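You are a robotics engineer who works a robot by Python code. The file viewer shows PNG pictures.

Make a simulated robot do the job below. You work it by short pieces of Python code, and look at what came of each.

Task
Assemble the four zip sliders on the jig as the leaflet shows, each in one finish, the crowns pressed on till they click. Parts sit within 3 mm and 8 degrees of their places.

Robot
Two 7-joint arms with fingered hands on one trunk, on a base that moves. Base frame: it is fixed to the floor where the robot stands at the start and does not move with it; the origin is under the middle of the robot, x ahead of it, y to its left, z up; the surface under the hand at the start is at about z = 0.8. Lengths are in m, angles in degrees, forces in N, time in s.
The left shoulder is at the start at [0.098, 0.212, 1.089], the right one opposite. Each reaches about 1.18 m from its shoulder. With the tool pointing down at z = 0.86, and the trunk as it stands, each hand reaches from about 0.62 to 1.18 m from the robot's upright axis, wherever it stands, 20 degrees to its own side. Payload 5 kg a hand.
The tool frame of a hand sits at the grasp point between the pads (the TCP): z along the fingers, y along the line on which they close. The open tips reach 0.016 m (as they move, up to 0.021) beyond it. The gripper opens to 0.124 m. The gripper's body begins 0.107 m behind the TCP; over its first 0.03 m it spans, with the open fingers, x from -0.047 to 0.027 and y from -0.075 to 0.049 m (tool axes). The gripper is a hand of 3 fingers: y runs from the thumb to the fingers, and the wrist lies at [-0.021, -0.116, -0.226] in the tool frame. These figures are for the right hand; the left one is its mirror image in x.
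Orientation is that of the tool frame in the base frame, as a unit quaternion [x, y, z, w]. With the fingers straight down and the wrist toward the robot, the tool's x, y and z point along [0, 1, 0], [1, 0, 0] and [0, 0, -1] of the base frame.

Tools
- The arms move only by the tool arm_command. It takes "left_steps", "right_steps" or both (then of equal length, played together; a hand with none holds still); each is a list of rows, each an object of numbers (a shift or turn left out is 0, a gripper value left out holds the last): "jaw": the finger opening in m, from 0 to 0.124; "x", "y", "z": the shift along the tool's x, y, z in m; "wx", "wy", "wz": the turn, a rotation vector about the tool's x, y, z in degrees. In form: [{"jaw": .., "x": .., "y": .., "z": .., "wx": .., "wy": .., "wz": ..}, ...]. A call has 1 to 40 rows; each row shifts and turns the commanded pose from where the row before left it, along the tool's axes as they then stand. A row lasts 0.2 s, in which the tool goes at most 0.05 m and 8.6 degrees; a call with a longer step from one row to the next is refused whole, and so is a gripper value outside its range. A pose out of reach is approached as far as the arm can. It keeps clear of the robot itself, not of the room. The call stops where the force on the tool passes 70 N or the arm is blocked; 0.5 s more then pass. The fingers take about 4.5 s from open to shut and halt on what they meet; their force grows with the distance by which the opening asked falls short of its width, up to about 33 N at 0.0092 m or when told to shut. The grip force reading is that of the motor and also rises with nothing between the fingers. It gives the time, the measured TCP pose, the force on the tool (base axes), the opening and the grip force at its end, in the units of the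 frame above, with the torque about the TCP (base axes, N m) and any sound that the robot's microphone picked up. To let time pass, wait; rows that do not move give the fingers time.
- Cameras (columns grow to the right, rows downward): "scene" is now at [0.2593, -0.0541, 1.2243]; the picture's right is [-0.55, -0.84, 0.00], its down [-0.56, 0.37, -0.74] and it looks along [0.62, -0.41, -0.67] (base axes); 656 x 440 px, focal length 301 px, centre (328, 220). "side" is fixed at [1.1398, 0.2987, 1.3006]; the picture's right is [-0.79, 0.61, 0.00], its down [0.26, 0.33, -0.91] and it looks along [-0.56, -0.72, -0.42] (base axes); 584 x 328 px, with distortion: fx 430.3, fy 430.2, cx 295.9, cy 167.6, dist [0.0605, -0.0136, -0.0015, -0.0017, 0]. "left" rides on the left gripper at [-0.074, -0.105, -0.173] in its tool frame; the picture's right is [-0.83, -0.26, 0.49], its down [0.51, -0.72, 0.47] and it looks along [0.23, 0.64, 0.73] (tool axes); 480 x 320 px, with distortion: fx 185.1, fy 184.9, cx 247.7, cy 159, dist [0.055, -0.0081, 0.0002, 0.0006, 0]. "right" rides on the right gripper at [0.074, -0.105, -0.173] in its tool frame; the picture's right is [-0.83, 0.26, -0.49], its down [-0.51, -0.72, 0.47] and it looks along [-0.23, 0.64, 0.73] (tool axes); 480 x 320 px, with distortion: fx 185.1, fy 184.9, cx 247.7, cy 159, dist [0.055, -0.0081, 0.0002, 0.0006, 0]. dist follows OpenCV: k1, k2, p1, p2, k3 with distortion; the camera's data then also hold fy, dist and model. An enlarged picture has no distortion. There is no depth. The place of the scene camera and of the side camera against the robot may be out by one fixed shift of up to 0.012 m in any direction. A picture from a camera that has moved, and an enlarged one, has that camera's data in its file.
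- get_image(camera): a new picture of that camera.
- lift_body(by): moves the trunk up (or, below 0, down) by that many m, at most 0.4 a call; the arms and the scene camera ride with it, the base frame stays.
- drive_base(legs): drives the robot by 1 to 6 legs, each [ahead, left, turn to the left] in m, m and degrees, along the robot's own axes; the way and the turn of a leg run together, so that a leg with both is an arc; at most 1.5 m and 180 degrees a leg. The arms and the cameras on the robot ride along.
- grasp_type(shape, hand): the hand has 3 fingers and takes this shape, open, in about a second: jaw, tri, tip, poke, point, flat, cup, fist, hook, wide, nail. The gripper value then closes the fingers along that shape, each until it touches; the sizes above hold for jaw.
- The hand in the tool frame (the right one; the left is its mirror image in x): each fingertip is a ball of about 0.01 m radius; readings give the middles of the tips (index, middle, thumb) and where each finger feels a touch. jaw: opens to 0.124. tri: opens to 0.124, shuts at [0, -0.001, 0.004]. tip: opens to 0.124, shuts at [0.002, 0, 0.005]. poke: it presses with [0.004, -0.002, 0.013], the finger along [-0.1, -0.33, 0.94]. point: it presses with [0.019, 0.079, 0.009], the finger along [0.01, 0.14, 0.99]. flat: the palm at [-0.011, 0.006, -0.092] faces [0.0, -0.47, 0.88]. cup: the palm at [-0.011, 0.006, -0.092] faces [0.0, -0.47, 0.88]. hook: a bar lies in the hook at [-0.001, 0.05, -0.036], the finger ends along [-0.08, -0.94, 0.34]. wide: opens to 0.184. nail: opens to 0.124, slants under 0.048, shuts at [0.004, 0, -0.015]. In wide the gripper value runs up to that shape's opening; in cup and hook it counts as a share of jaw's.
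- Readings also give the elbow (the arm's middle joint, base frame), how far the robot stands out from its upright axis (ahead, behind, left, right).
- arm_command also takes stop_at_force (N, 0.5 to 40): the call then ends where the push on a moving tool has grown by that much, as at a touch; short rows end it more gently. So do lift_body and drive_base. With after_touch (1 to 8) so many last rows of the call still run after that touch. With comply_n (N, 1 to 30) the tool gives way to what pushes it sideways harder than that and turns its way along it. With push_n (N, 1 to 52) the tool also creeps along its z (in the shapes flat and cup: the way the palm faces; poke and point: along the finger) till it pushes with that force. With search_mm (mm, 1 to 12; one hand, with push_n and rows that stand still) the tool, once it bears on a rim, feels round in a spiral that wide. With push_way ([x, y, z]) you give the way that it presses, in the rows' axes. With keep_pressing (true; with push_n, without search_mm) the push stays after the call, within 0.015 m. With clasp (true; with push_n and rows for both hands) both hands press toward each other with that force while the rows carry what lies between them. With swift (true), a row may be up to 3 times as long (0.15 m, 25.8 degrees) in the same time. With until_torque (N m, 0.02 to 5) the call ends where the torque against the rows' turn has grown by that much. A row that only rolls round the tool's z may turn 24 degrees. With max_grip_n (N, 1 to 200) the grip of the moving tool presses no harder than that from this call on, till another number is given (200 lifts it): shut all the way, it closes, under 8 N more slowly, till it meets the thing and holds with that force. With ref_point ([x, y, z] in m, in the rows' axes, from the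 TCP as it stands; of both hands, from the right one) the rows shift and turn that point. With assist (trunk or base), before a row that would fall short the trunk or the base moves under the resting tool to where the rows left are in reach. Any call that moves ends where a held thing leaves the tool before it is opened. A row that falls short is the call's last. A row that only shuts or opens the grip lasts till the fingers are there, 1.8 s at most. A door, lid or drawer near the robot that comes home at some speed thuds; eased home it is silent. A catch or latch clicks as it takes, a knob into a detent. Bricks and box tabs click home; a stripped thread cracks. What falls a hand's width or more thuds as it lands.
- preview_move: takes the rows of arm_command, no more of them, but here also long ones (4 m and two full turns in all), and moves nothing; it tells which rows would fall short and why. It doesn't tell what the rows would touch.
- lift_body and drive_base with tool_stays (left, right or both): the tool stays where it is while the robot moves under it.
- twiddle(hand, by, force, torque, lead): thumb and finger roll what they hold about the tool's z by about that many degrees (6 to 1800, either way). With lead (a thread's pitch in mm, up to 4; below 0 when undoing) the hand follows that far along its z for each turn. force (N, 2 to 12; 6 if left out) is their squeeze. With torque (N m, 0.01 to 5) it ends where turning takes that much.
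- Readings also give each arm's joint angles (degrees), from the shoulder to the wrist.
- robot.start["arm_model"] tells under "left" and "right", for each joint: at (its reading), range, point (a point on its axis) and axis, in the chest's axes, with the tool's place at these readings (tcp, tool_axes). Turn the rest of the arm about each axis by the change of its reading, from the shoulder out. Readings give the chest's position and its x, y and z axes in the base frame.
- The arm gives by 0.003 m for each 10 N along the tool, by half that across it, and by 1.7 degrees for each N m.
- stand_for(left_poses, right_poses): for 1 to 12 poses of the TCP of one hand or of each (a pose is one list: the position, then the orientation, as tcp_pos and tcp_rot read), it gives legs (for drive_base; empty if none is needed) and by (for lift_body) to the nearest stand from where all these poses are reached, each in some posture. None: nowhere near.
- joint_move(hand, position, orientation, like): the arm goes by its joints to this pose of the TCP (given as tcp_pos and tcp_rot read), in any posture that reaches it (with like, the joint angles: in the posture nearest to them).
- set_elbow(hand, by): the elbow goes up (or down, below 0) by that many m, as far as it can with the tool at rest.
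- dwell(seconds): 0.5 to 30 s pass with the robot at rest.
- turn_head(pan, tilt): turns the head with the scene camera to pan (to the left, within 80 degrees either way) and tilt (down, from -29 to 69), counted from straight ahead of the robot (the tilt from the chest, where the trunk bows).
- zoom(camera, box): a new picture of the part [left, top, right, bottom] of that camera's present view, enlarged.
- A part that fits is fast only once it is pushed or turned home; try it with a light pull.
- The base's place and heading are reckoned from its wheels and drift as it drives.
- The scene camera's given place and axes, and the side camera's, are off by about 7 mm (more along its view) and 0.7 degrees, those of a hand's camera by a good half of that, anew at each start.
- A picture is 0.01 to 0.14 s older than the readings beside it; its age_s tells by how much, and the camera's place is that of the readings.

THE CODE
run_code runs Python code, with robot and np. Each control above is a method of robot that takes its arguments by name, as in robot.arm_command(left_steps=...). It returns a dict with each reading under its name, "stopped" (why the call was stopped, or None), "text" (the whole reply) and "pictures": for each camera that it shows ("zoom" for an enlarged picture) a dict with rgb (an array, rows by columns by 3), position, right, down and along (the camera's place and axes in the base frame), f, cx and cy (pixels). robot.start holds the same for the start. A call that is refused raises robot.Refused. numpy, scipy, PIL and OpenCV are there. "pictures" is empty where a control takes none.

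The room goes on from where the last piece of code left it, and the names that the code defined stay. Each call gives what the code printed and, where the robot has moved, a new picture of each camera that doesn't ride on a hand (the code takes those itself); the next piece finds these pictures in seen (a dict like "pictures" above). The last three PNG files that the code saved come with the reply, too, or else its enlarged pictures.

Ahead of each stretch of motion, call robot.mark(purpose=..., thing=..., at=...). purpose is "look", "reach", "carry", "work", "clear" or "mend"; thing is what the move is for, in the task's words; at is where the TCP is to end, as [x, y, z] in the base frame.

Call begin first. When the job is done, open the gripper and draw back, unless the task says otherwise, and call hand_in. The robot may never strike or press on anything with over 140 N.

Request:
begin()

```text
The code runs in /workdir/runs/start0.
t: 0.0
left_tcp_pos: [0.8219, 0.0239, 1.0384]
left_tcp_rot: [0.707, 0.707, 0.0, 0.0]
left_ft_force: [0.2, 0.5, 0.5]
left_torque: [0.02, 0.01, 0.02]
left_finger_gap: 0.1237
left_grip_force: 0.0
left_shape: jaw
left_fingertips: [[-0.0092, 0.0714, 0.0046], [0.0166, 0.0711, 0.0049], [-0.0001, -0.0719, 0.0016]]
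left_joint angles: [105.1, 14.6, -37.1, 98.7, 32.7, -114.5, 42.6]
left_elbow: [0.5465, 0.3098, 0.9485]
right_tcp_pos: [0.6289, -0.4782, 1.0874]
right_tcp_rot: [0.706, 0.708, 0.001, 0.0]
right_ft_force: [0.8, -0.6, 1.2]
right_torque: [0.02, 0.02, -0.02]
right_finger_gap: 0.1236
right_grip_force: 0.1
right_shape: jaw
right_fingertips: [[0.0089, 0.0711, 0.0045], [-0.0158, 0.0726, 0.0048], [0.0, -0.0719, 0.0017]]
right_joint angles: [41.7, 103.1, 14.4, 115.4, 92.9, -69.4, 30.1]
right_elbow: [0.1204, -0.6733, 1.212]
trunk travel left (down, up): [-0.278, 0.286]
robot x, y, heading: [0.0017, 0.0004, 0.3]
stands out: [0.918, 0.297, 0.398, 0.764]
chest position: [0.0821, 0.0002, 1.099]
chest axes: [[0.8087, 0.0, -0.5883], [0.0, 1.0, 0.0], [0.5883, 0.0, 0.8087]]
head pan, tilt: [-33.3, 42.3]
at 0 s; pictures: scene, side
```

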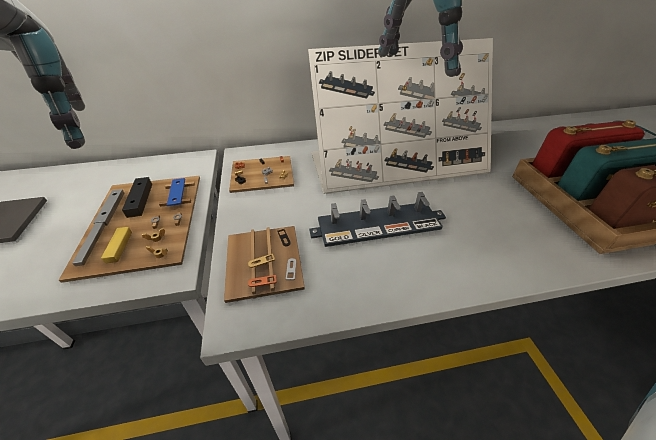

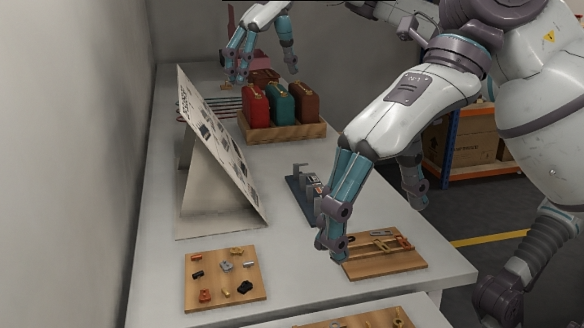

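```python
from PIL import Image
import cv2
def save(pic, name):
    Image.fromarray(np.asarray(pic['rgb']).astype(np.uint8)).save(name)
def zm(cam, box, name):
    r = robot.zoom(camera=cam, box=box)
    p = r['pictures']['zoom']
    save(p, name)
    return p
p = zm('scene',[300,35,500,195],'leaf.png')
print({k:(v if k!='rgb' else v.shape) for k,v in p.items()})
print(robot.start.keys())
print(robot.start['text'])
print({k:(v if k!='rgb' else v.shape) for k,v in robot.start['pictures']['scene'].items()})
print({k:(v if k!='rgb' else v.shape) for k,v in robot.start['pictures']['side'].items()})
```

```text
{'position': array([ 0.2593, -0.0541,  1.2243]), 'right': array([-0.5495, -0.8355,  0.    ]), 'down': array([-0.5622,  0.3698, -0.7397]), 'along': array([ 0.618 , -0.4065, -0.6729]), 'f': 827.7, 'cx': 130.0, 'cy': 508.8, 'age_s': 0.014, 'rgb': (440, 656, 3)}
dict_keys(['stopped', 'text', 't', 'left_tcp_pos', 'left_tcp_rot', 'left_ft_force', 'left_torque', 'left_finger_gap', 'left_grip_force', 'left_shape', 'left_fingertips', 'left_joint angles', 'left_elbow', 'right_tcp_pos', 'right_tcp_rot', 'right_ft_force', 'right_torque', 'right_finger_gap', 'right_grip_force', 'right_shape', 'right_fingertips', 'right_joint angles', 'right_elbow', 'trunk travel left (down, up)', 'robot x, y, heading', 'stands out', 'chest position', 'chest axes', 'head pan, tilt', 'pictures', 'arm_model'])
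t: 0.0
left_tcp_pos: [0.8219, 0.0239, 1.0384]
left_tcp_rot: [0.707, 0.707, 0.0, 0.0]
left_ft_force: [0.2, 0.5, 0.5]
left_torque: [0.02, 0.01, 0.02]
left_finger_gap: 0.1237
left_grip_force: 0.0
left_shape: jaw
left_fingertips: [[-0.0092, 0.0714, 0.0046], [0.0166, 0.0711, 0.0049], [-0.0001, -0.0719, 0.0016]]
left_joint angles: [105.1, 14.6, -37.1, 98.7, 32.7, -114.5, 42.6]
left_elbow: [0.5465, 0.3098, 0.9485]
right_tcp_pos: [0.6289, -0.4782, 1.0874]
right_tcp_rot: [0.706, 0.708, 0.001, 0.0]
right_ft_force: [0.8, -0.6, 1.2]
right_torque: [0.02, 0.02, -0.02]
right_finger_gap: 0.1236
right_grip_force: 0.1
right_shape: jaw
right_fingertips: [[0.0089, 0.0711, 0.0045], [-0.0158, 0.0726, 0.0048], [0.0, -0.0719, 0.0017]]
right_joint angles: [41.7, 103.1, 14.4, 115.4, 92.9, -69.4, 30.1]
right_elbow: [0.1204, -0.6733, 1.212]
trunk travel left (down, up): [-0.278, 0.286]
robot x, y, heading: [0.0017, 0.0004, 0.3]
stands out: [0.918, 0.297, 0.398, 0.764]
chest position: [0.0821, 0.0002, 1.099]
chest axes: [[0.8087, 0.0, -0.5883], [0.0, 1.0, 0.0], [0.5883, 0.0, 0.8087]]
head pan, tilt: [-33.3, 42.3]
{'position': array([ 0.2593, -0.0541,  1.2243]), 'right': array([-0.5495, -0.8355,  0.    ]), 'down': array([-0.5622,  0.3698, -0.7397]), 'along': array([ 0.618 , -0.4065, -0.6729]), 'f': 301.0, 'cx': 328.0, 'cy': 220.0, 'age_s': 0.014, 'rgb': (440, 656, 3)}
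{'position': array([1.1398, 0.2987, 1.3006]), 'right': array([-0.7907,  0.6122,  0.    ]), 'down': array([ 0.257 ,  0.3319, -0.9076]), 'along': array([-0.5556, -0.7177, -0.4197]), 'f': 430.3, 'cx': 295.9, 'cy': 167.6, 'fy': 430.2, 'dist': array([ 0.0605, -0.0136, -0.0015, -0.0017,  0.    ]), 'model': 'radial', 'age_s': 0.041, 'rgb': (328, 584, 3)}
at 0 s; pictures: leaf.png
```

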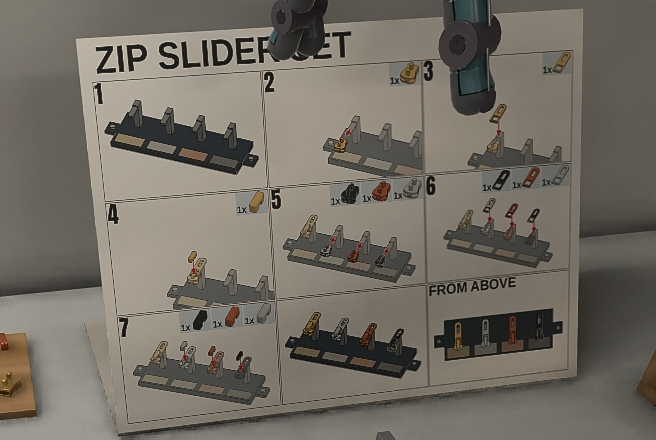

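```python
def multi(cam, boxes, name, cols=2):
    ims=[]; ps=[]
    for b in boxes:
        p=robot.zoom(camera=cam, box=b)['pictures']['zoom']; ps.append(p)
        ims.append(np.asarray(p['rgb']))
    while len(ims)%cols: ims.append(np.zeros_like(ims[0]))
    rows=[np.hstack(ims[i:i+cols]) for i in range(0,len(ims),cols)]
    Image.fromarray(np.vstack(rows).astype(np.uint8)).save(name)
    return ps
_=multi('scene',[[312,58,382,108],[374,54,440,104],[432,50,498,100],[316,102,384,150]],'l1.png')
_=multi('scene',[[376,98,442,146],[432,92,498,140],[320,142,386,190],[378,136,444,184]],'l2.png')
_=multi('scene',[[432,132,498,180],[305,185,455,255],[220,150,305,200],[215,220,315,310]],'l3.png')
```

```text
at 0 s; pictures: l1.png, l2.png, l3.png
```

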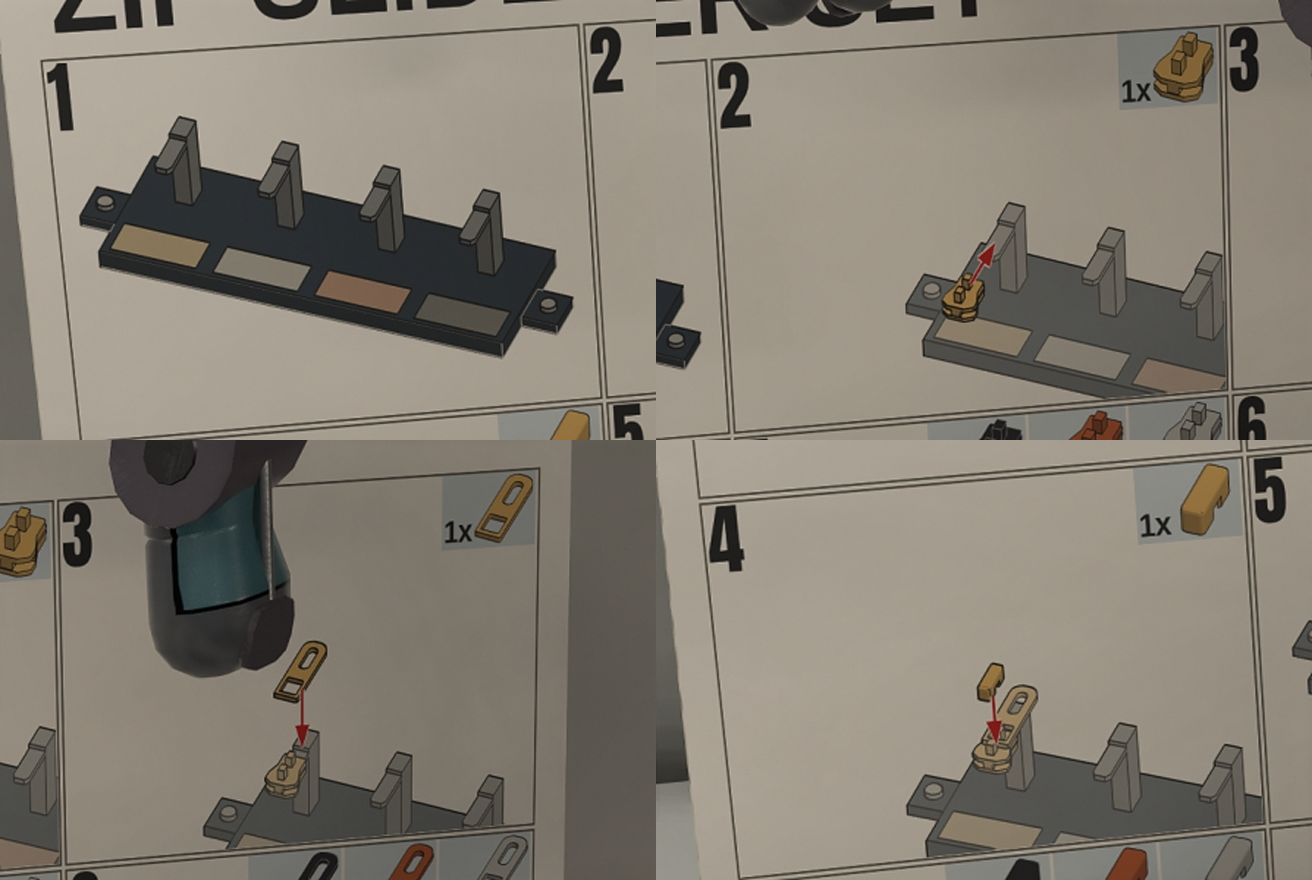

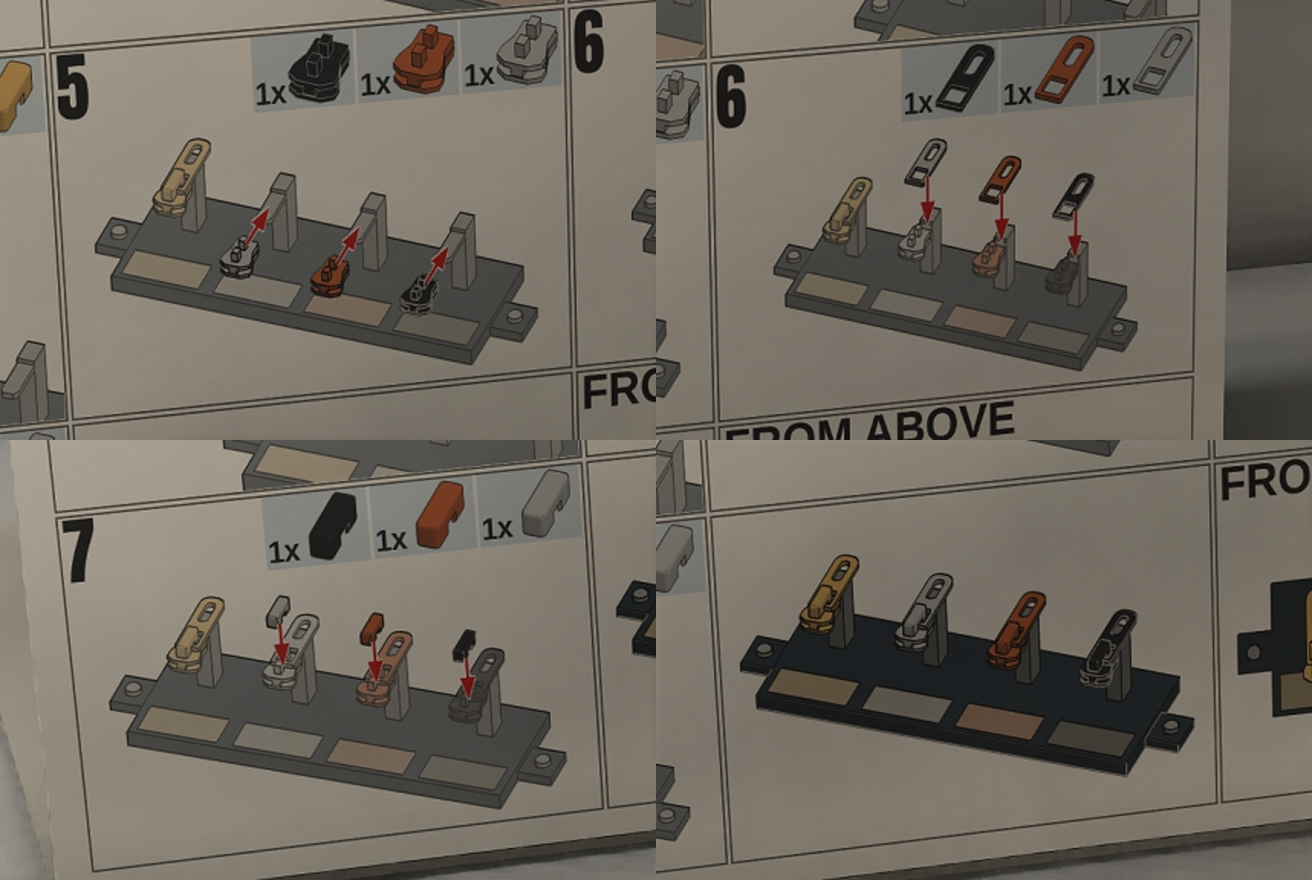

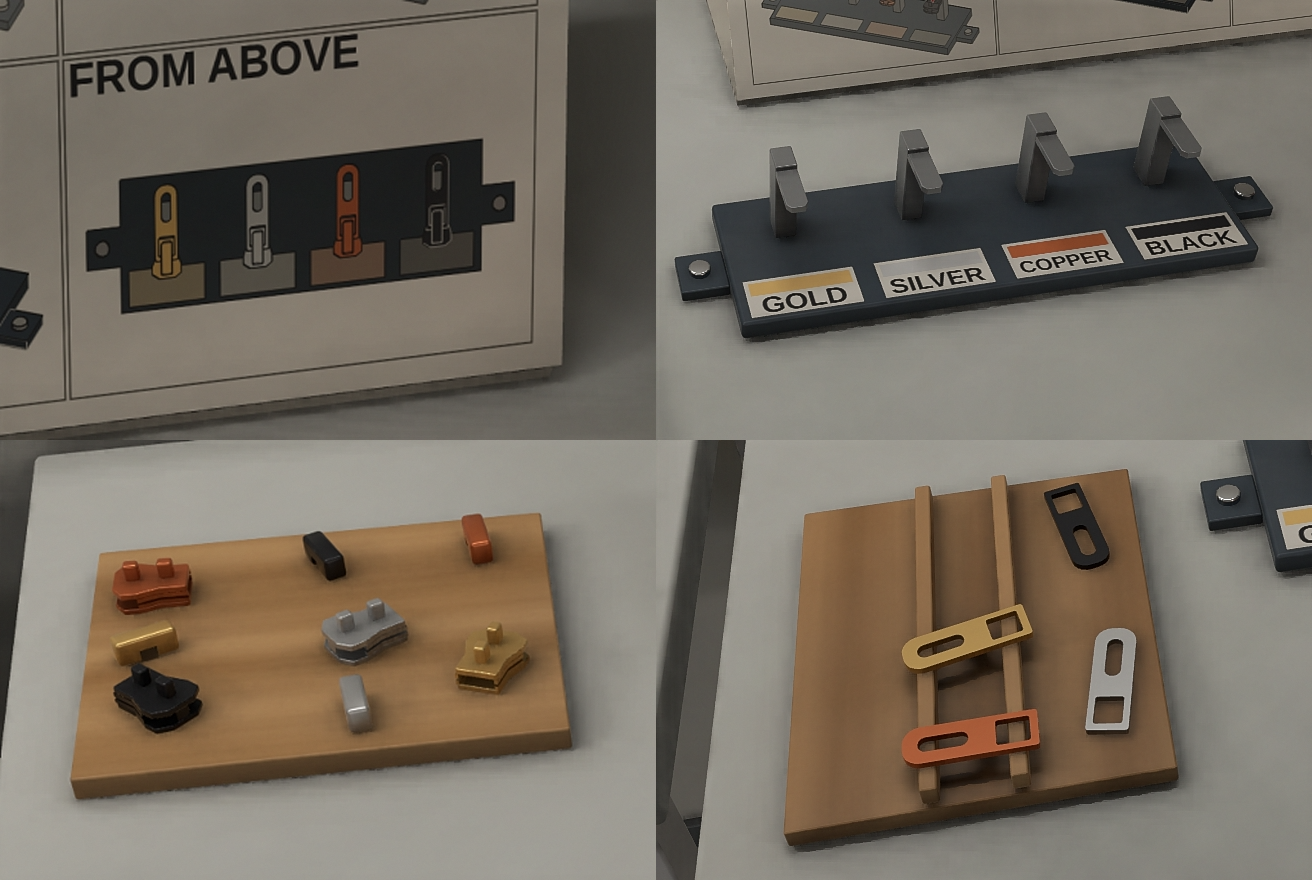

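```python
_=multi('side',[[175,240,275,320],[270,150,350,230],[335,220,435,285],[280,155,330,200]],'s1.png')
pl=robot.get_image(camera='left')['pictures']['left']; pr=robot.get_image(camera='right')['pictures']['right']
Image.fromarray(np.hstack([pl['rgb'],pr['rgb']])).resize((1920,640)).save('h.png')
_=multi('scene',[[420,56,440,70],[395,68,420,92],[400,98,440,112],[445,143,490,170]],'l4.png')
```

```text
at 0 s; pictures: s1.png, h.png, l4.png
```

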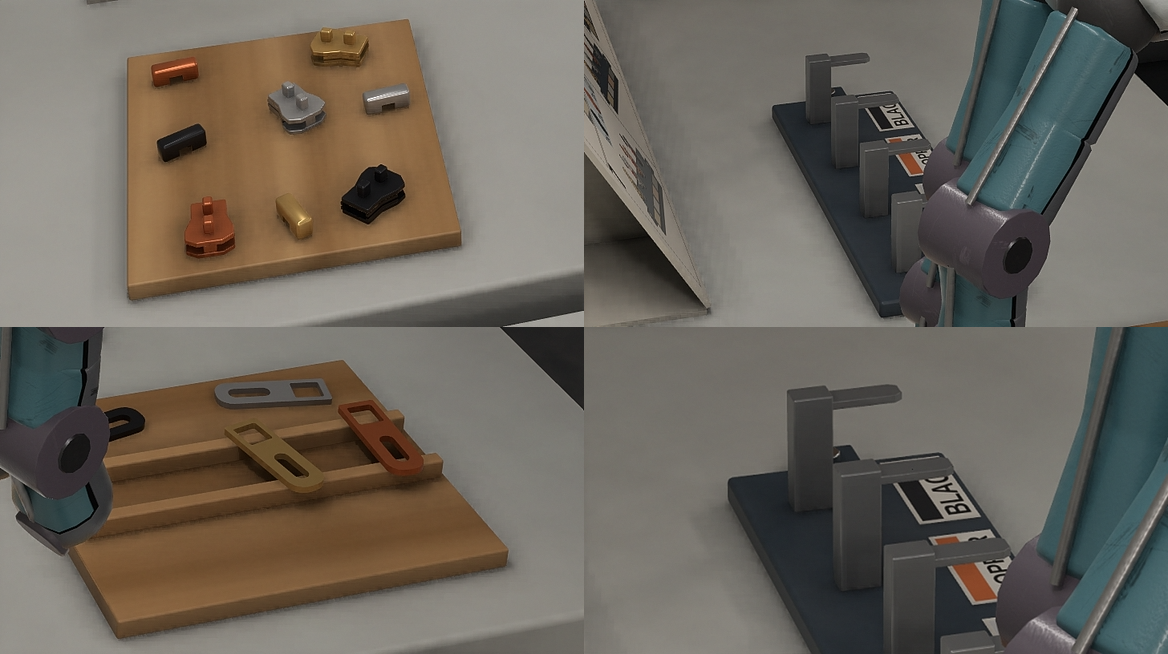

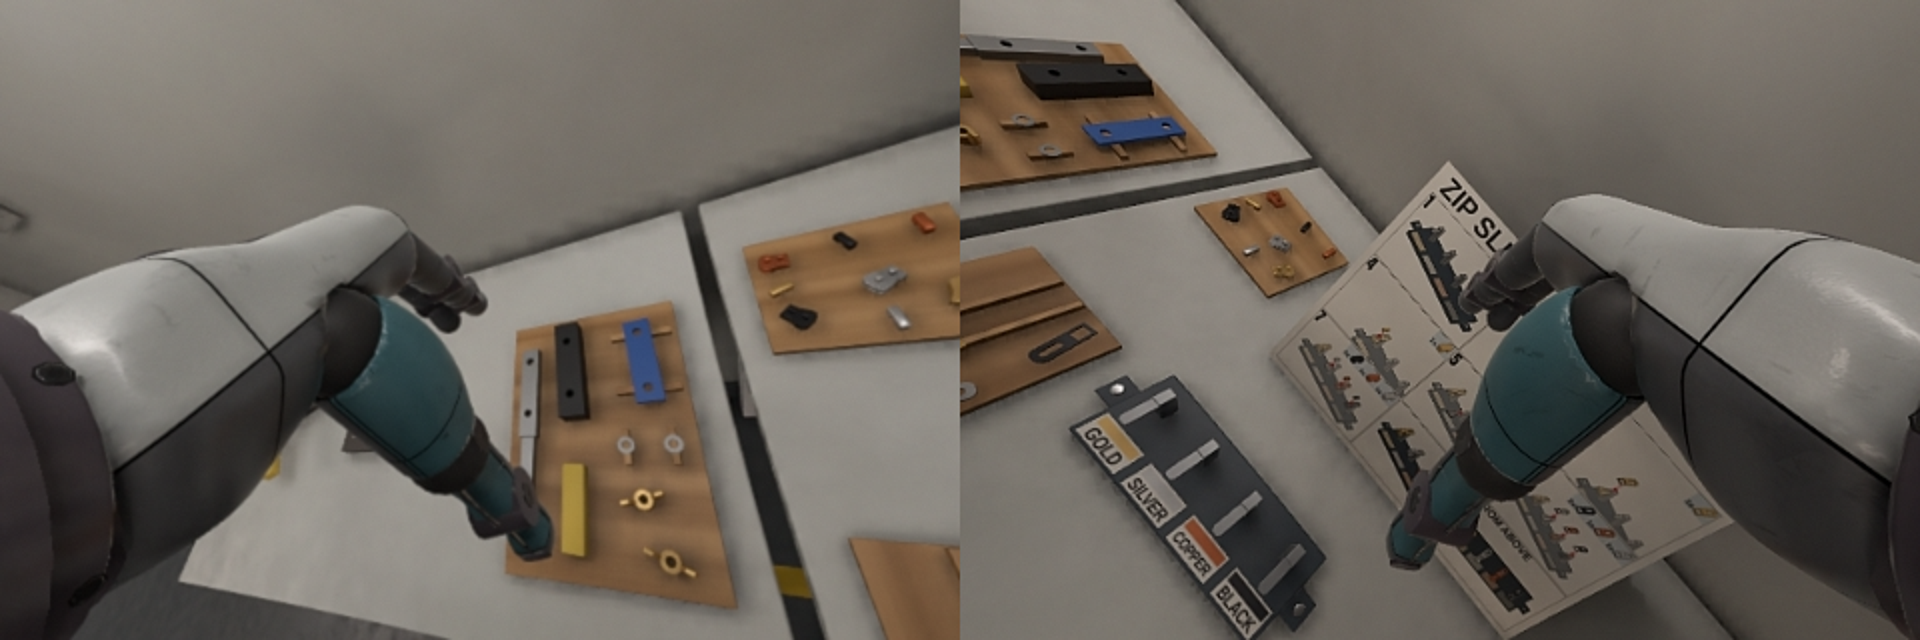

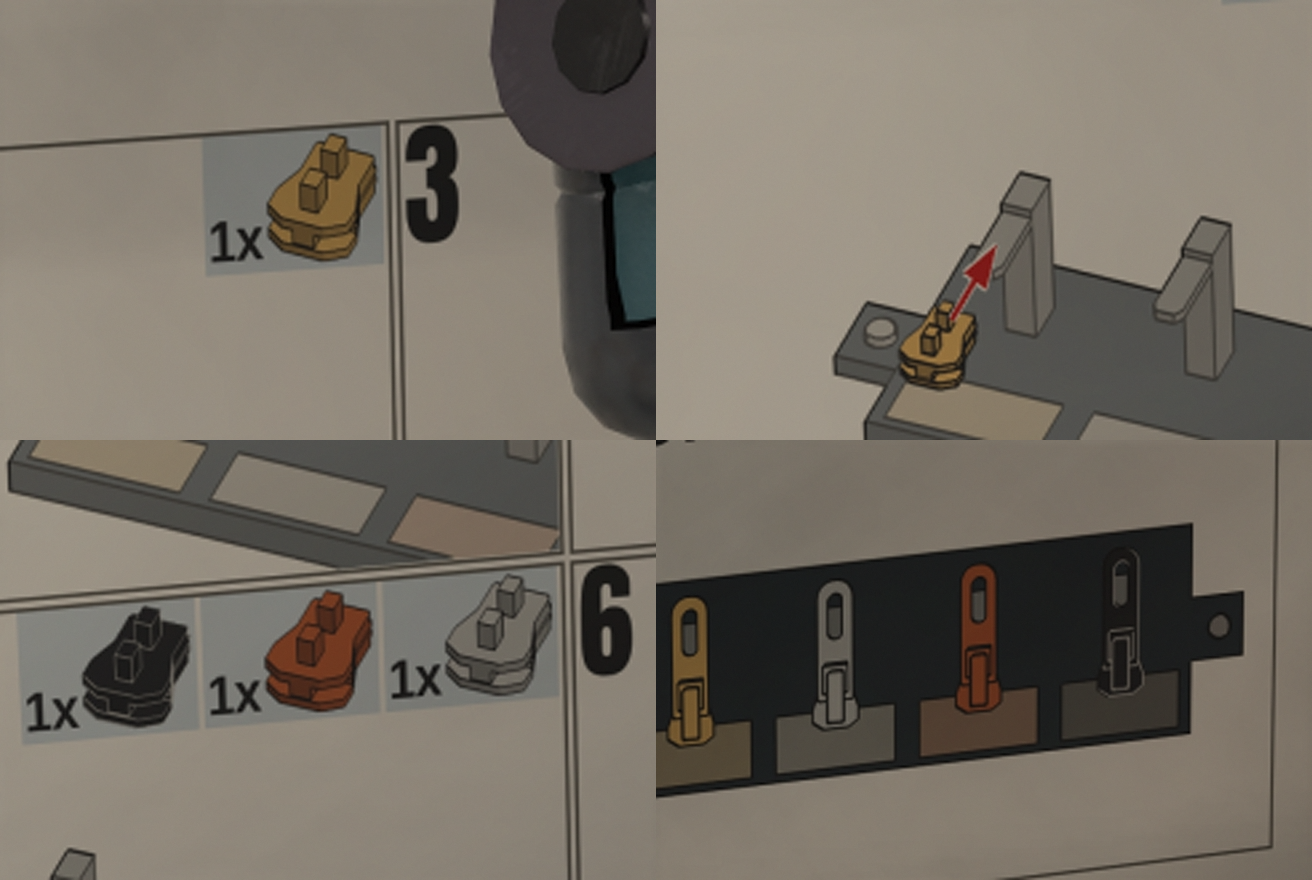

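```python
from scipy.spatial.transform import Rotation as Rot
from scipy.optimize import least_squares
import pickle, time
np.set_printoptions(precision=4, suppress=True, linewidth=160)
def camR(p): # columns right, down, along
    M=np.array([p['right'],p['down'],p['along']]).T
    u,s,vt=np.linalg.svd(M); return u@vt
def ray(p,u,v):
    if 'dist' in p:
        K=np.array([[p['f'],0,p['cx']],[0,p.get('fy',p['f']),p['cy']],[0,0,1]])
        x,y=cv2.undistortPoints(np.array([[[u,v]]],float),K,np.array(p['dist']))[0,0]
    else: x,y=(u-p['cx'])/p['f'],(v-p['cy'])/p['f']
    d=camR(p)@np.array([x,y,1.]); return np.array(p['position'],float), d/np.linalg.norm(d)
def proj(p,P):
    P=np.atleast_2d(P); q=(P-p['position'])@camR(p)
    if 'dist' in p:
        K=np.array([[p['f'],0,p['cx']],[0,p.get('fy',p['f']),p['cy']],[0,0,1]])
        return cv2.projectPoints(q,np.zeros(3),np.zeros(3),K,np.array(p['dist']))[0][:,0]
    return np.c_[p['cx']+p['f']*q[:,0]/q[:,2], p['cy']+p['f']*q[:,1]/q[:,2]]
def onz(p,u,v,z):
    o,d=ray(p,u,v); return o+d*(z-o[2])/d[2]
def tri(rays):
    A=np.zeros((3,3));b=np.zeros(3)
    for o,d in rays:
        M=np.eye(3)-np.outer(d,d);A+=M;b+=M@o
    P=np.linalg.solve(A,b); return P,[float(np.linalg.norm(np.cross(P-o,d))) for o,d in rays]
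SZ={'scene':(656,440),'side':(584,328),'left':(480,320),'right':(480,320)}
def zc(cam,u,v,k=6):
    w,h=SZ[cam]; a=w/k/2;b=h/k/2
    u=min(max(u,a),w-a); v=min(max(v,b),h-b)
    return robot.zoom(camera=cam,box=[u-a,v-b,u+a,v+b])['pictures']['zoom']
S=robot.start['pictures']['scene']; D=robot.start['pictures']['side']
for n,(u,v) in dict(board1=(262,174),board2=(265,265),jig=(380,225),leafL=(325,193),leafR=(490,172),tabcorner=(202,356)).items():
    print(n,onz(S,u,v,0.8))
Z={}
Z['sc_b1']=zc('scene',262,174); Z['sd_b1']=zc('side',224,280,4.5)
Z['l_b1']=zc('left',425,140,4); Z['r_b1']=zc('right',156,121,5)
Z['sc_jig1']=zc('scene',350,222);Z['sc_jig2']=zc('scene',410,215)
Z['sd_jig']=zc('side',310,185);Z['r_jig']=zc('right',120,252,2.3)
Z['sc_b2']=zc('scene',265,265,5);Z['sd_b2']=zc('side',385,253,5.5)
for k,p in Z.items(): print(k,p['rgb'].shape,p['f'],p['cx'],p['cy'],p['position'])
save(Z['sc_b1'],'a.png');save(Z['sd_b1'],'b.png')
Image.fromarray(np.hstack([Z['l_b1']['rgb'],Z['r_b1']['rgb'],Z['r_jig']['rgb']])).save('c.png')
```

```text
board1 [ 0.8841 -0.2661  0.8   ]
board2 [ 0.6107 -0.1496  0.8   ]
jig [ 0.5774 -0.3914  0.8   ]
leafL [ 0.7307 -0.3558  0.8   ]
leafR [ 0.5742 -0.7538  0.8   ]
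tabcorner [ 0.5096 -0.0076  0.8   ]
sc_b1 (440, 656, 3) 1804.2 723.6 495.7 [ 0.2593 -0.0541  1.2243]
sd_b1 (327, 584, 3) 1941.3 613.3 -340.6 [1.1398 0.2987 1.3006]
l_b1 (320, 480, 3) 756.2 -430.4 235.8 [ 0.7151 -0.0524  1.2123]
r_b1 (320, 480, 3) 933.0 692.1 349.6 [ 0.5238 -0.403   1.2611]
sc_jig1 (440, 656, 3) 1804.2 196.1 208.0 [ 0.2593 -0.0541  1.2243]
sc_jig2 (440, 656, 3) 1804.2 -163.6 250.0 [ 0.2593 -0.0541  1.2243]
sd_jig (327, 584, 3) 2578.8 207.3 59.3 [1.1398 0.2987 1.3006]
r_jig (320, 480, 3) 439.1 526.5 -49.1 [ 0.5238 -0.403   1.2611]
sc_b2 (440, 656, 3) 1504.9 643.0 -5.0 [ 0.2593 -0.0541  1.2243]
sd_b2 (327, 584, 3) 2364.5 -195.5 -304.2 [1.1398 0.2987 1.3006]
at 0 s; pictures: a.png, b.png, c.png
```

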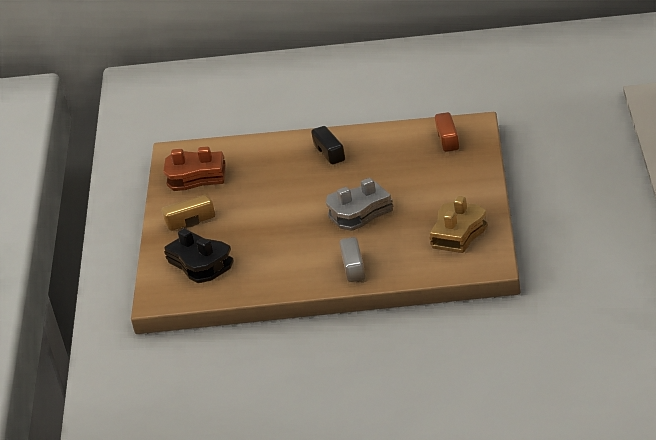

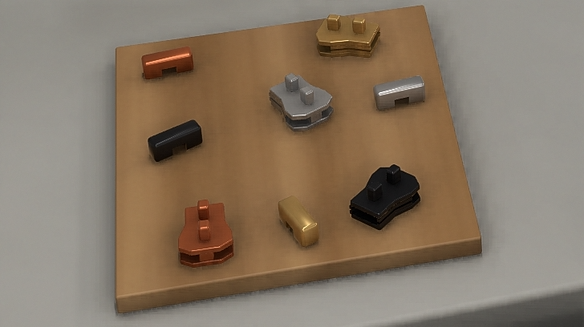

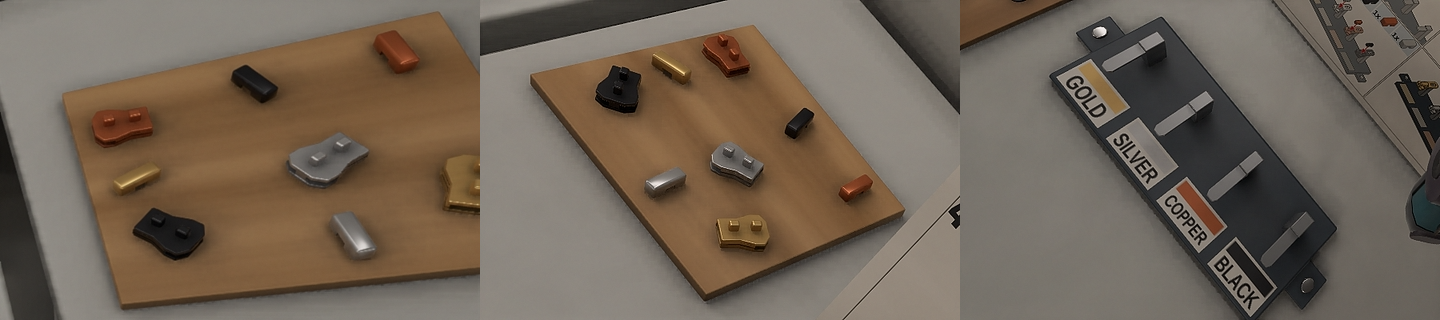

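```python
obs={'A':{'sc_b1':(154,142),'sd_b1':(116,299),'l_b1':(63,94),'r_b1':(272,25)},
'B':{'sc_b1':(496,112),'sd_b1':(116,47),'l_b1':(438,12),'r_b1':(424,212)},
'C':{'sc_b1':(520,280),'sd_b1':(423,5),'r_b1':(225,298)},
'D':{'sc_b1':(132,320),'sd_b1':(481,238),'l_b1':(122,304),'r_b1':(51,74)}}
for n,o in obs.items():
    P,e=tri([ray(Z[k],*uv) for k,uv in o.items()]); print(n,P,np.round(e,4))
    if 'l_b1' in o: print('   hands',tri([ray(Z[k],*o[k]) for k in ('l_b1','r_b1')]))
def big(p,name,box=None,s=3,grid=20,pts=None,lines=None,gain=1.0):
    im=np.asarray(p['rgb']); h,w=im.shape[:2]
    if box is None: box=(0,0,w,h)
    x0,y0,x1,y1=[int(round(v)) for v in box]; x0=max(x0,0);y0=max(y0,0);x1=min(x1,w);y1=min(y1,h)
    c=cv2.resize(np.ascontiguousarray(im[y0:y1,x0:x1]),None,fx=s,fy=s,interpolation=cv2.INTER_CUBIC)
    if gain!=1.0: c=(255*(c/255.)**(1/gain)).astype(np.uint8)
    T=lambda u,v:(int(round(((u-x0+.5)*s-.5)*16)),int(round(((v-y0+.5)*s-.5)*16)))
    if grid:
        for x in range((x0//grid+1)*grid,x1,grid):
            X=T(x,0)[0]//16; cv2.line(c,(X,0),(X,7),(255,255,0),1); cv2.putText(c,str(x),(X-12,18),0,.35,(255,255,0),1)
            for y in range((y0//grid+1)*grid,y1,grid):
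                c[T(x,y)[1]//16,X]=(0,255,255)
        for y in range((y0//grid+1)*grid,y1,grid):
            Y=T(0,y)[1]//16; cv2.line(c,(0,Y),(7,Y),(255,255,0),1); cv2.putText(c,str(y),(8,Y+4),0,.35,(255,255,0),1)
    if pts is not None:
        for u,v in pts: cv2.circle(c,T(u,v),40,(0,255,0),1,cv2.LINE_AA,4)
    if lines is not None:
        for a,b in lines: cv2.line(c,T(*a),T(*b),(0,255,0),1,cv2.LINE_AA,4)
    if name: Image.fromarray(c).save(name)
    return c
big(Z['sc_jig1'],'a.png',s=2,grid=50);big(Z['sc_jig2'],'b.png',s=2,grid=50);big(Z['sd_jig'],'c.png',s=2,grid=50);
```

```text
A [ 0.9612 -0.2207  0.8141] [0.001  0.0034 0.004  0.0025]
   hands (array([ 0.9677, -0.2212,  0.8086]), [0.0010054889897179327, 0.0010054889897180353])
B [ 0.9    -0.3548  0.8144] [0.001  0.004  0.0066 0.0041]
   hands (array([ 0.9081, -0.3577,  0.8042]), [0.0026009626577588748, 0.0026009626577586853])
C [ 0.7798 -0.3029  0.8158] [0.0011 0.0019 0.0015]
D [ 0.845  -0.168   0.8147] [0.0029 0.0048 0.0049 0.0018]
   hands (array([ 0.85  , -0.168 ,  0.8115]), [0.0013099804752907767, 0.0013099804752908701])
at 0 s; pictures: a.png, b.png, c.png
```

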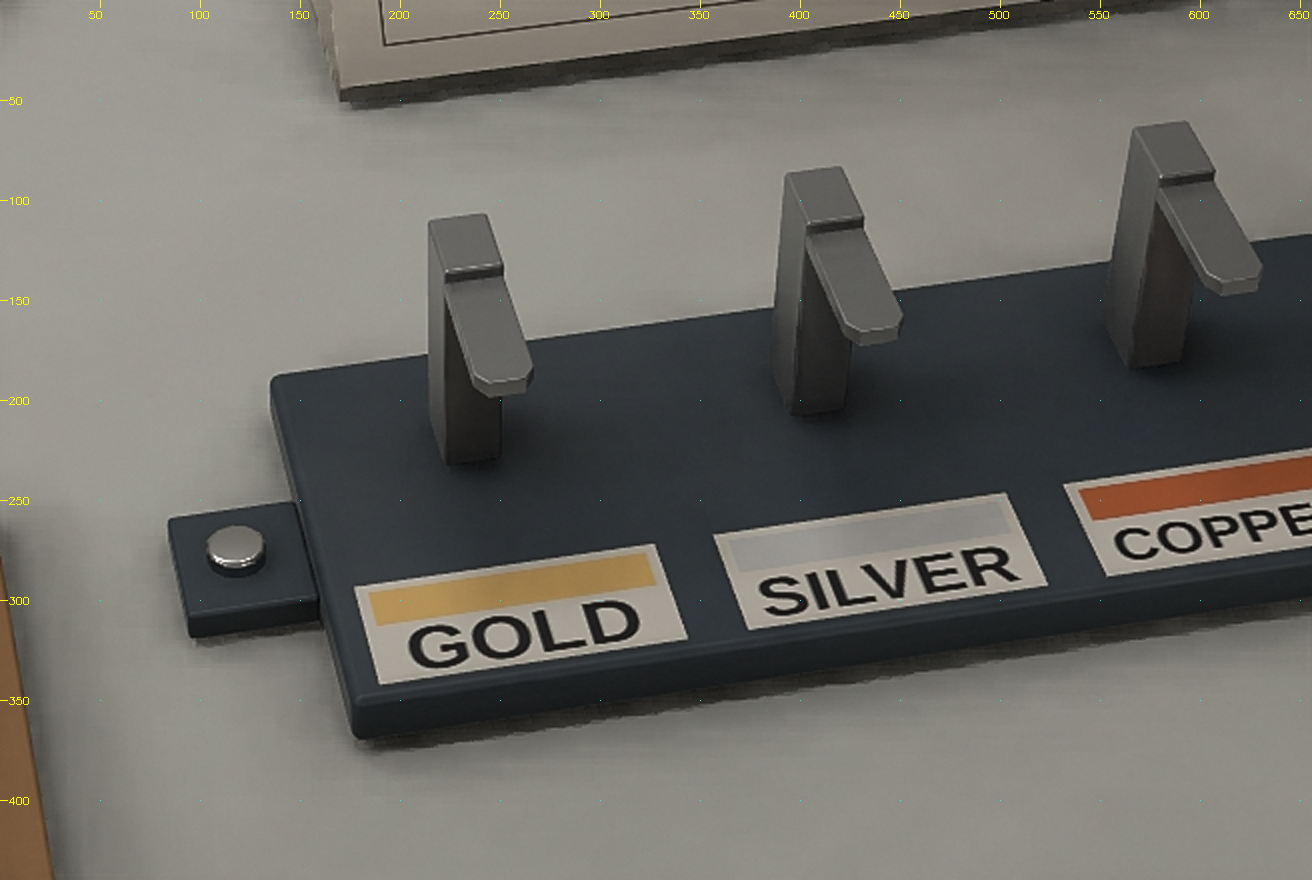

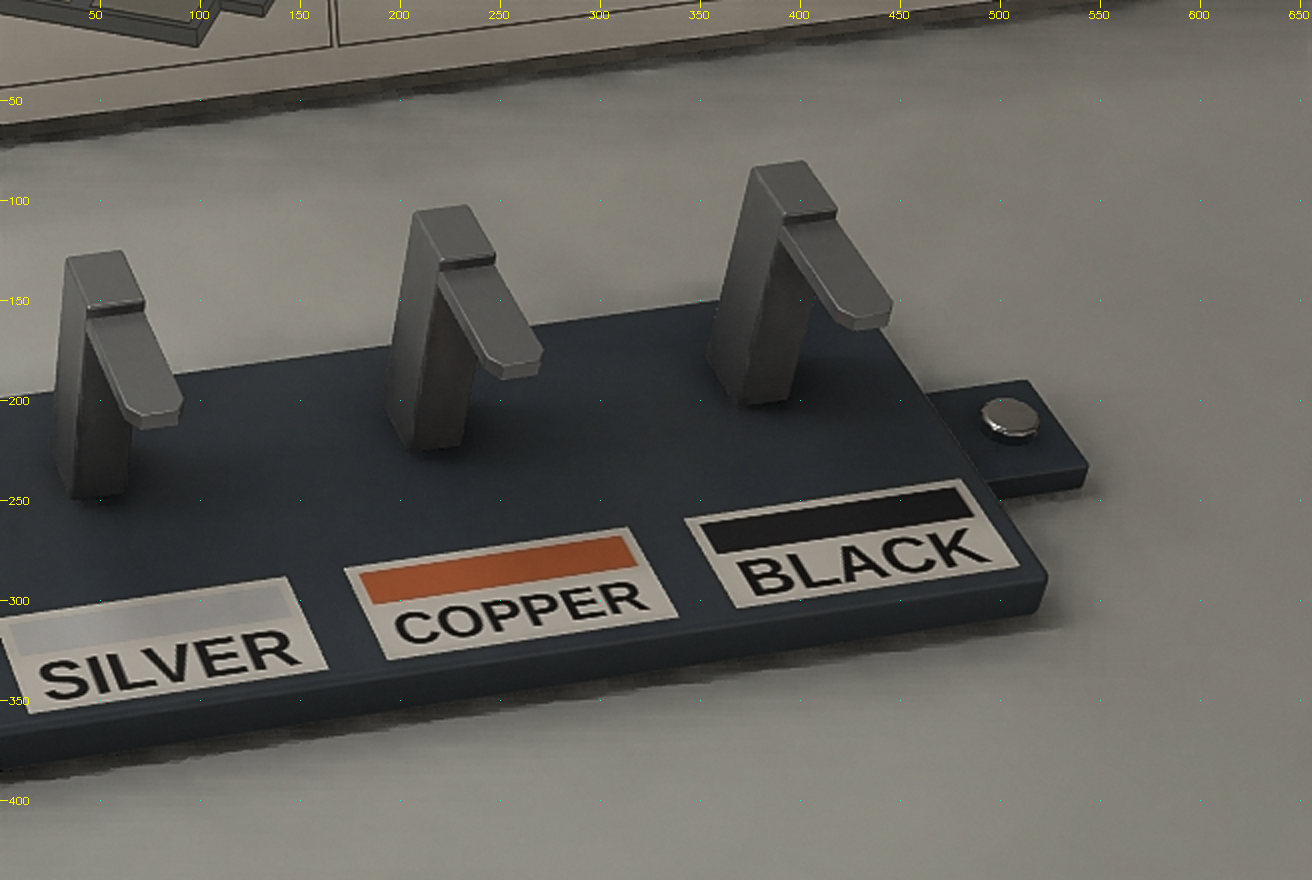

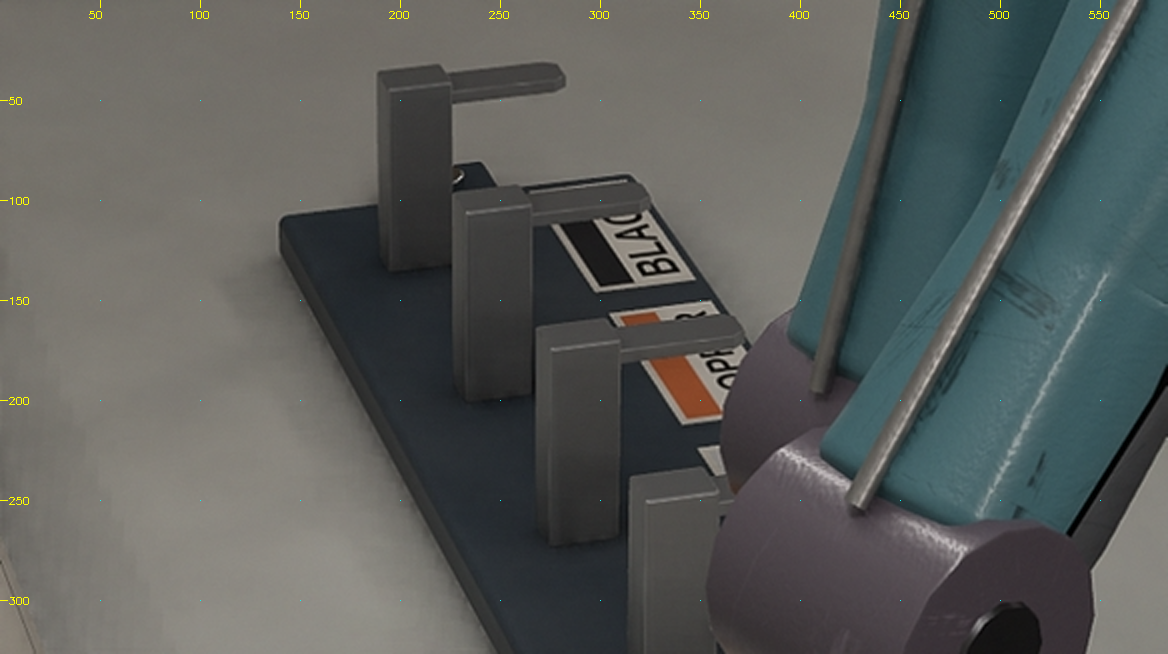

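```python
import pprint
pprint.pprint(robot.start['arm_model'],width=160)
print([m for m in dir(robot) if not m.startswith('_')])
```

```text
{'left': {'at': [105.13, 14.63, -37.14, 98.73, 32.69, -114.54, 42.6],
          'axis': [[0.0, -1.0, 0.0],
                   [-0.261, 0.0, 0.9653],
                   [-0.934, -0.2525, -0.2526],
                   [0.3519, -0.7713, -0.5303],
                   [0.2019, 0.6158, -0.7616],
                   [-0.1974, -0.7361, -0.6475],
                   [-0.9565, 0.0, 0.2917]],
          'point': [[0.02, 0.1279, 0.0],
                    [0.02, 0.2117, 0.0],
                    [0.154, 0.248, 0.0362],
                    [0.4647, 0.3116, 0.1499],
                    [0.4689, 0.2303, 0.2709],
                    [0.4083, 0.0454, 0.4996],
                    [0.4609, 0.0454, 0.4835]],
          'range': [[-66.0, 170.0], [-23.0, 147.0], [-147.0, 147.0], [2.0, 144.0], [-164.0, 164.0], [-115.0, 115.0], [-172.0, 172.0]],
          'slides': [False, False, False, False, False, False, False],
          'tcp': [0.6346, 0.0241, 0.3854],
          'tool_axes': [[0.0, 1.0, 0.0], [0.8086, 0.0, 0.5884], [0.5884, 0.0, -0.8086]]},
 'right': {'at': [41.75, 103.09, 14.35, 115.43, 92.9, -69.44, 30.06],
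           'axis': [[0.0, -1.0, 0.0],
                    [-0.7461, 0.0, -0.6659],
                    [-0.1508, -0.974, 0.169],
                    [-0.8133, 0.2194, 0.5389],
                    [0.5723, 0.4689, 0.6727],
                    [0.1461, -0.8656, 0.479],
                    [0.9565, 0.0, -0.2917]],
           'point': [[0.02, -0.128, 0.0],
                     [0.02, -0.2117, 0.0],
                     [-0.0017, -0.3515, 0.0242],
                     [-0.032, -0.6757, 0.1105],
                     [0.0527, -0.6401, 0.2237],
                     [0.2245, -0.4993, 0.4258],
                     [0.2771, -0.4993, 0.4097]],
           'range': [[-66.0, 170.0], [-23.0, 147.0], [-147.0, 147.0], [2.0, 144.0], [-164.0, 164.0], [-115.0, 115.0], [-172.0, 172.0]],
           'slides': [False, False, False, False, False, False, False],
           'tcp': [0.4508, -0.478, 0.3115],
           'tool_axes': [[0.0, 1.0, 0.0001], [0.8086, 0.0, 0.5884], [0.5884, 0.0001, -0.8086]]}}
['Refused', 'start']
at 0 s; pictures: none, as the robot has not moved
```

```python
AM=robot.start['arm_model']
def rod(a,t):
    K=np.array([[0,-a[2],a[1]],[a[2],0,-a[0]],[-a[1],a[0],0]]);return np.eye(3)+np.sin(t)*K+(1-np.cos(t))*K@K
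for h in AM:
    m=AM[h]; m['ax']=np.array([np.array(a)/np.linalg.norm(a) for a in m['axis']]); m['pt']=np.array(m['point']); m['rg']=np.array(m['range'])
def fk(h,q,ch):
    m=AM[h];R=ch[1].copy();t=ch[0].copy();pts=[];axs=[]
    for i in range(7):
        pts.append(R@m['pt'][i]+t);axs.append(R@m['ax'][i])
        Ri=rod(m['ax'][i],np.radians(q[i]-m['at'][i]))
        t=t+R@(m['pt'][i]-Ri@m['pt'][i]);R=R@Ri
    return R@np.array(m['tcp'])+t,R@np.array(m['tool_axes']).T,np.array(pts),np.array(axs)
def chest(r): return (np.array(r['chest position']),np.array(r['chest axes']).T)
ch0=chest(robot.start)
for h in ('left','right'):
    p,R,pts,_=fk(h,robot.start[h+'_joint angles'],ch0);print(p,R,pts,sep='\n')
def Rdown(yaw): # yaw of the tool y axis
    a=np.radians(yaw);y=np.array([np.cos(a),np.sin(a),0]);z=np.array([0,0,-1.]);return np.c_[np.cross(y,z),y,z]
def ik(h,p,R,q0,ch,it=60,mar=3):
    m=AM[h];q=np.array(q0,float);lo=m['rg'][:,0]+mar;hi=m['rg'][:,1]-mar
    for k in range(it):
        pp,RR,pts,axs=fk(h,q,ch)
        e=np.r_[p-pp,0.3*Rot.from_matrix(R@RR.T).as_rotvec()]
        if np.linalg.norm(e)<2e-4 and k>0: return q,True
        J=np.r_[np.cross(axs,pp-pts).T,0.3*axs.T]
        free=np.ones(7,bool)
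        for _ in range(3):
            Jf=J*free; dq=np.degrees(Jf.T@np.linalg.solve(Jf@Jf.T+1e-4*np.eye(6),e))
            bad=((q<=lo)&(dq<0))|((q>=hi)&(dq>0))
            if not (bad&free).any():break
            free&=~bad
        s=np.abs(dq).max()
        if s>15:dq*=15/s
        q=np.clip(q+dq,lo,hi)
    return q,False
def yawrange(h,p,ch,y0=0):
    q,ok=ik(h,np.array(p),Rdown(y0),robot.start['right_joint angles'] if h=='right' else [60,60,-10,100,70,-90,35],ch,200)
    if not ok: return None
    out=[]
    for s in(-1,1):
        qq=q.copy();y=y0
        while abs(y)<360:
            q2,ok=ik(h,np.array(p),Rdown(y+5*s),qq,ch)
            if not ok:break
            qq=q2;y+=5*s
        out.append((y,np.round(qq)))
    return out
for h in('left','right'):
    for n,p in dict(b1=(0.83,-0.3,0.83),b2=(0.6,-0.15,0.83),jigG=(0.6,-0.3,0.86),jigK=(0.53,-0.46,0.86)).items():
        print(h,n,yawrange(h,p,ch0,0 if h=='right' else -60))
```

```text
[0.8222 0.024  1.0372]
[[ 0.0003  1.0001 -0.0002]
 [ 1.     -0.0003 -0.0012]
 [-0.0012 -0.0002 -1.0001]]
[[0.0983 0.1281 1.0872]
 [0.0983 0.2119 1.0872]
 [0.2279 0.2481 1.0376]
 [0.5461 0.3116 0.9466]
 [0.6207 0.2304 1.042 ]
 [0.7064 0.0456 1.2627]
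 [0.7395 0.0456 1.2187]]
[ 0.6302 -0.4778  1.0859]
[[ 0.0007  1.0001  0.0008]
 [ 1.     -0.0006  0.0008]
 [ 0.0008  0.0008 -1.0001]]
[[ 0.0983 -0.1278  1.0872]
 [ 0.0983 -0.2115  1.0872]
 [ 0.095  -0.3513  1.1196]
 [ 0.1213 -0.6755  1.2073]
 [ 0.2564 -0.6399  1.249 ]
 [ 0.5143 -0.4992  1.3114]
 [ 0.5474 -0.4992  1.2675]]
left b1 [(-120, array([115., -18., -50.,  26.,  82., -92., -80.])), (50, array([ 117.,  -20.,  -78.,   48.,   39., -110.,  109.]))]
left b2 [(-260, array([ 136.,   -2., -104.,   91.,  107., -112., -169.])), (95, array([ 166.,  -19., -135.,   93.,  136.,  -80.,  169.]))]
left jigG [(-230, array([ 136.,  -20., -105.,   60.,  125., -112., -151.])), (75, array([ 140.,  -19., -104.,   77.,   99., -112.,  166.]))]
left jigK [(-145, array([117., -20., -78.,  63., 109., -82., -64.])), (-15, array([ 116.,  -20.,  -83.,   90.,   43., -100.,   87.]))]
right b1 [(-100, array([ -44.,  144.,   70.,   84.,   79., -108.,  144.])), (140, array([ -50.,  144.,   76.,   56.,  131., -102., -120.]))]
right b2 [(-80, array([ -42.,  144.,   72.,  125.,   84., -112.,  166.])), (215, array([ -47.,  144.,   77.,  107.,  115., -110., -143.]))]
right jigG [(-105, array([-11., 142.,  36., 122., 101., -91., 169.])), (230, array([ -32.,  131.,   63.,  114.,  106., -111., -169.]))]
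right jigK [(-120, array([ 166.,   69., -137.,  125.,   89., -112.,  169.])), (210, array([ 163.,   68., -134.,  116.,  106., -112., -167.]))]
at 0 s; pictures: none, as the robot has not moved
```

```python
def zat(cam,P,k=6,pic=None):
    pic=pic or robot.get_image(camera=cam)['pictures'][cam]
    u,v=proj(pic,np.array(P))[0]; return zc(cam,u,v,k)
Z['l_1']=zc('left',400,145);Z['l_2']=zc('left',440,140)
Z['sd_1']=zc('side',224,268);Z['sd_2']=zc('side',224,292)
Z['r_1']=zc('right',156,121)
Z['r_j1']=zc('right',97,212);Z['r_j2']=zc('right',118,236);Z['r_j3']=zc('right',150,272);Z['r_p']=zc('right',50,170)
a=np.hstack([big(Z['l_1'],None,s=2,grid=0,gain=1.3),big(Z['l_2'],None,s=2,grid=0,gain=1.3)]);Image.fromarray(a).save('a.png')
big(Z['sd_2'],'b.png',s=3,grid=0,gain=1.3)
big(Z['sc_b1'],'c.png',box=(140,100,530,300),s=4,grid=0,gain=1.3)
# leaflet top-left corner, table edges
print('leaf top left',tri([ray(S,308,49),ray(D,177,64)]))
print('leaf bottom left',tri([ray(S,324,193),ray(D,271,227)]))
print('table far left corner',tri([ray(S,224.5,149)]+[ray(pl,350,103)]))
print(onz(S,201,360,.8),onz(S,656,277,.8),onz(D,155,62,.8),onz(D,127,327,.8),onz(D,478,274,.8))
```

```text
leaf top left (array([ 0.8422, -0.3974,  1.1129]), [0.04024176266125392, 0.04024176266125367])
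leaf bottom left (array([ 0.7137, -0.3402,  0.813 ]), [0.003819454861509008, 0.0038194548615088247])
table far left corner (array([ 1.0577, -0.2292,  0.8006]), [0.0003591335752906955, 0.0003591335752905009])
[ 0.5048 -0.0049  0.8   ] [ 0.2138 -0.7048  0.8   ] [ 0.2318 -2.199   0.8   ] [ 1.0353 -0.2563  0.8   ] [0.4974 0.0024 0.8   ]
at 0 s; pictures: a.png, b.png, c.png
```

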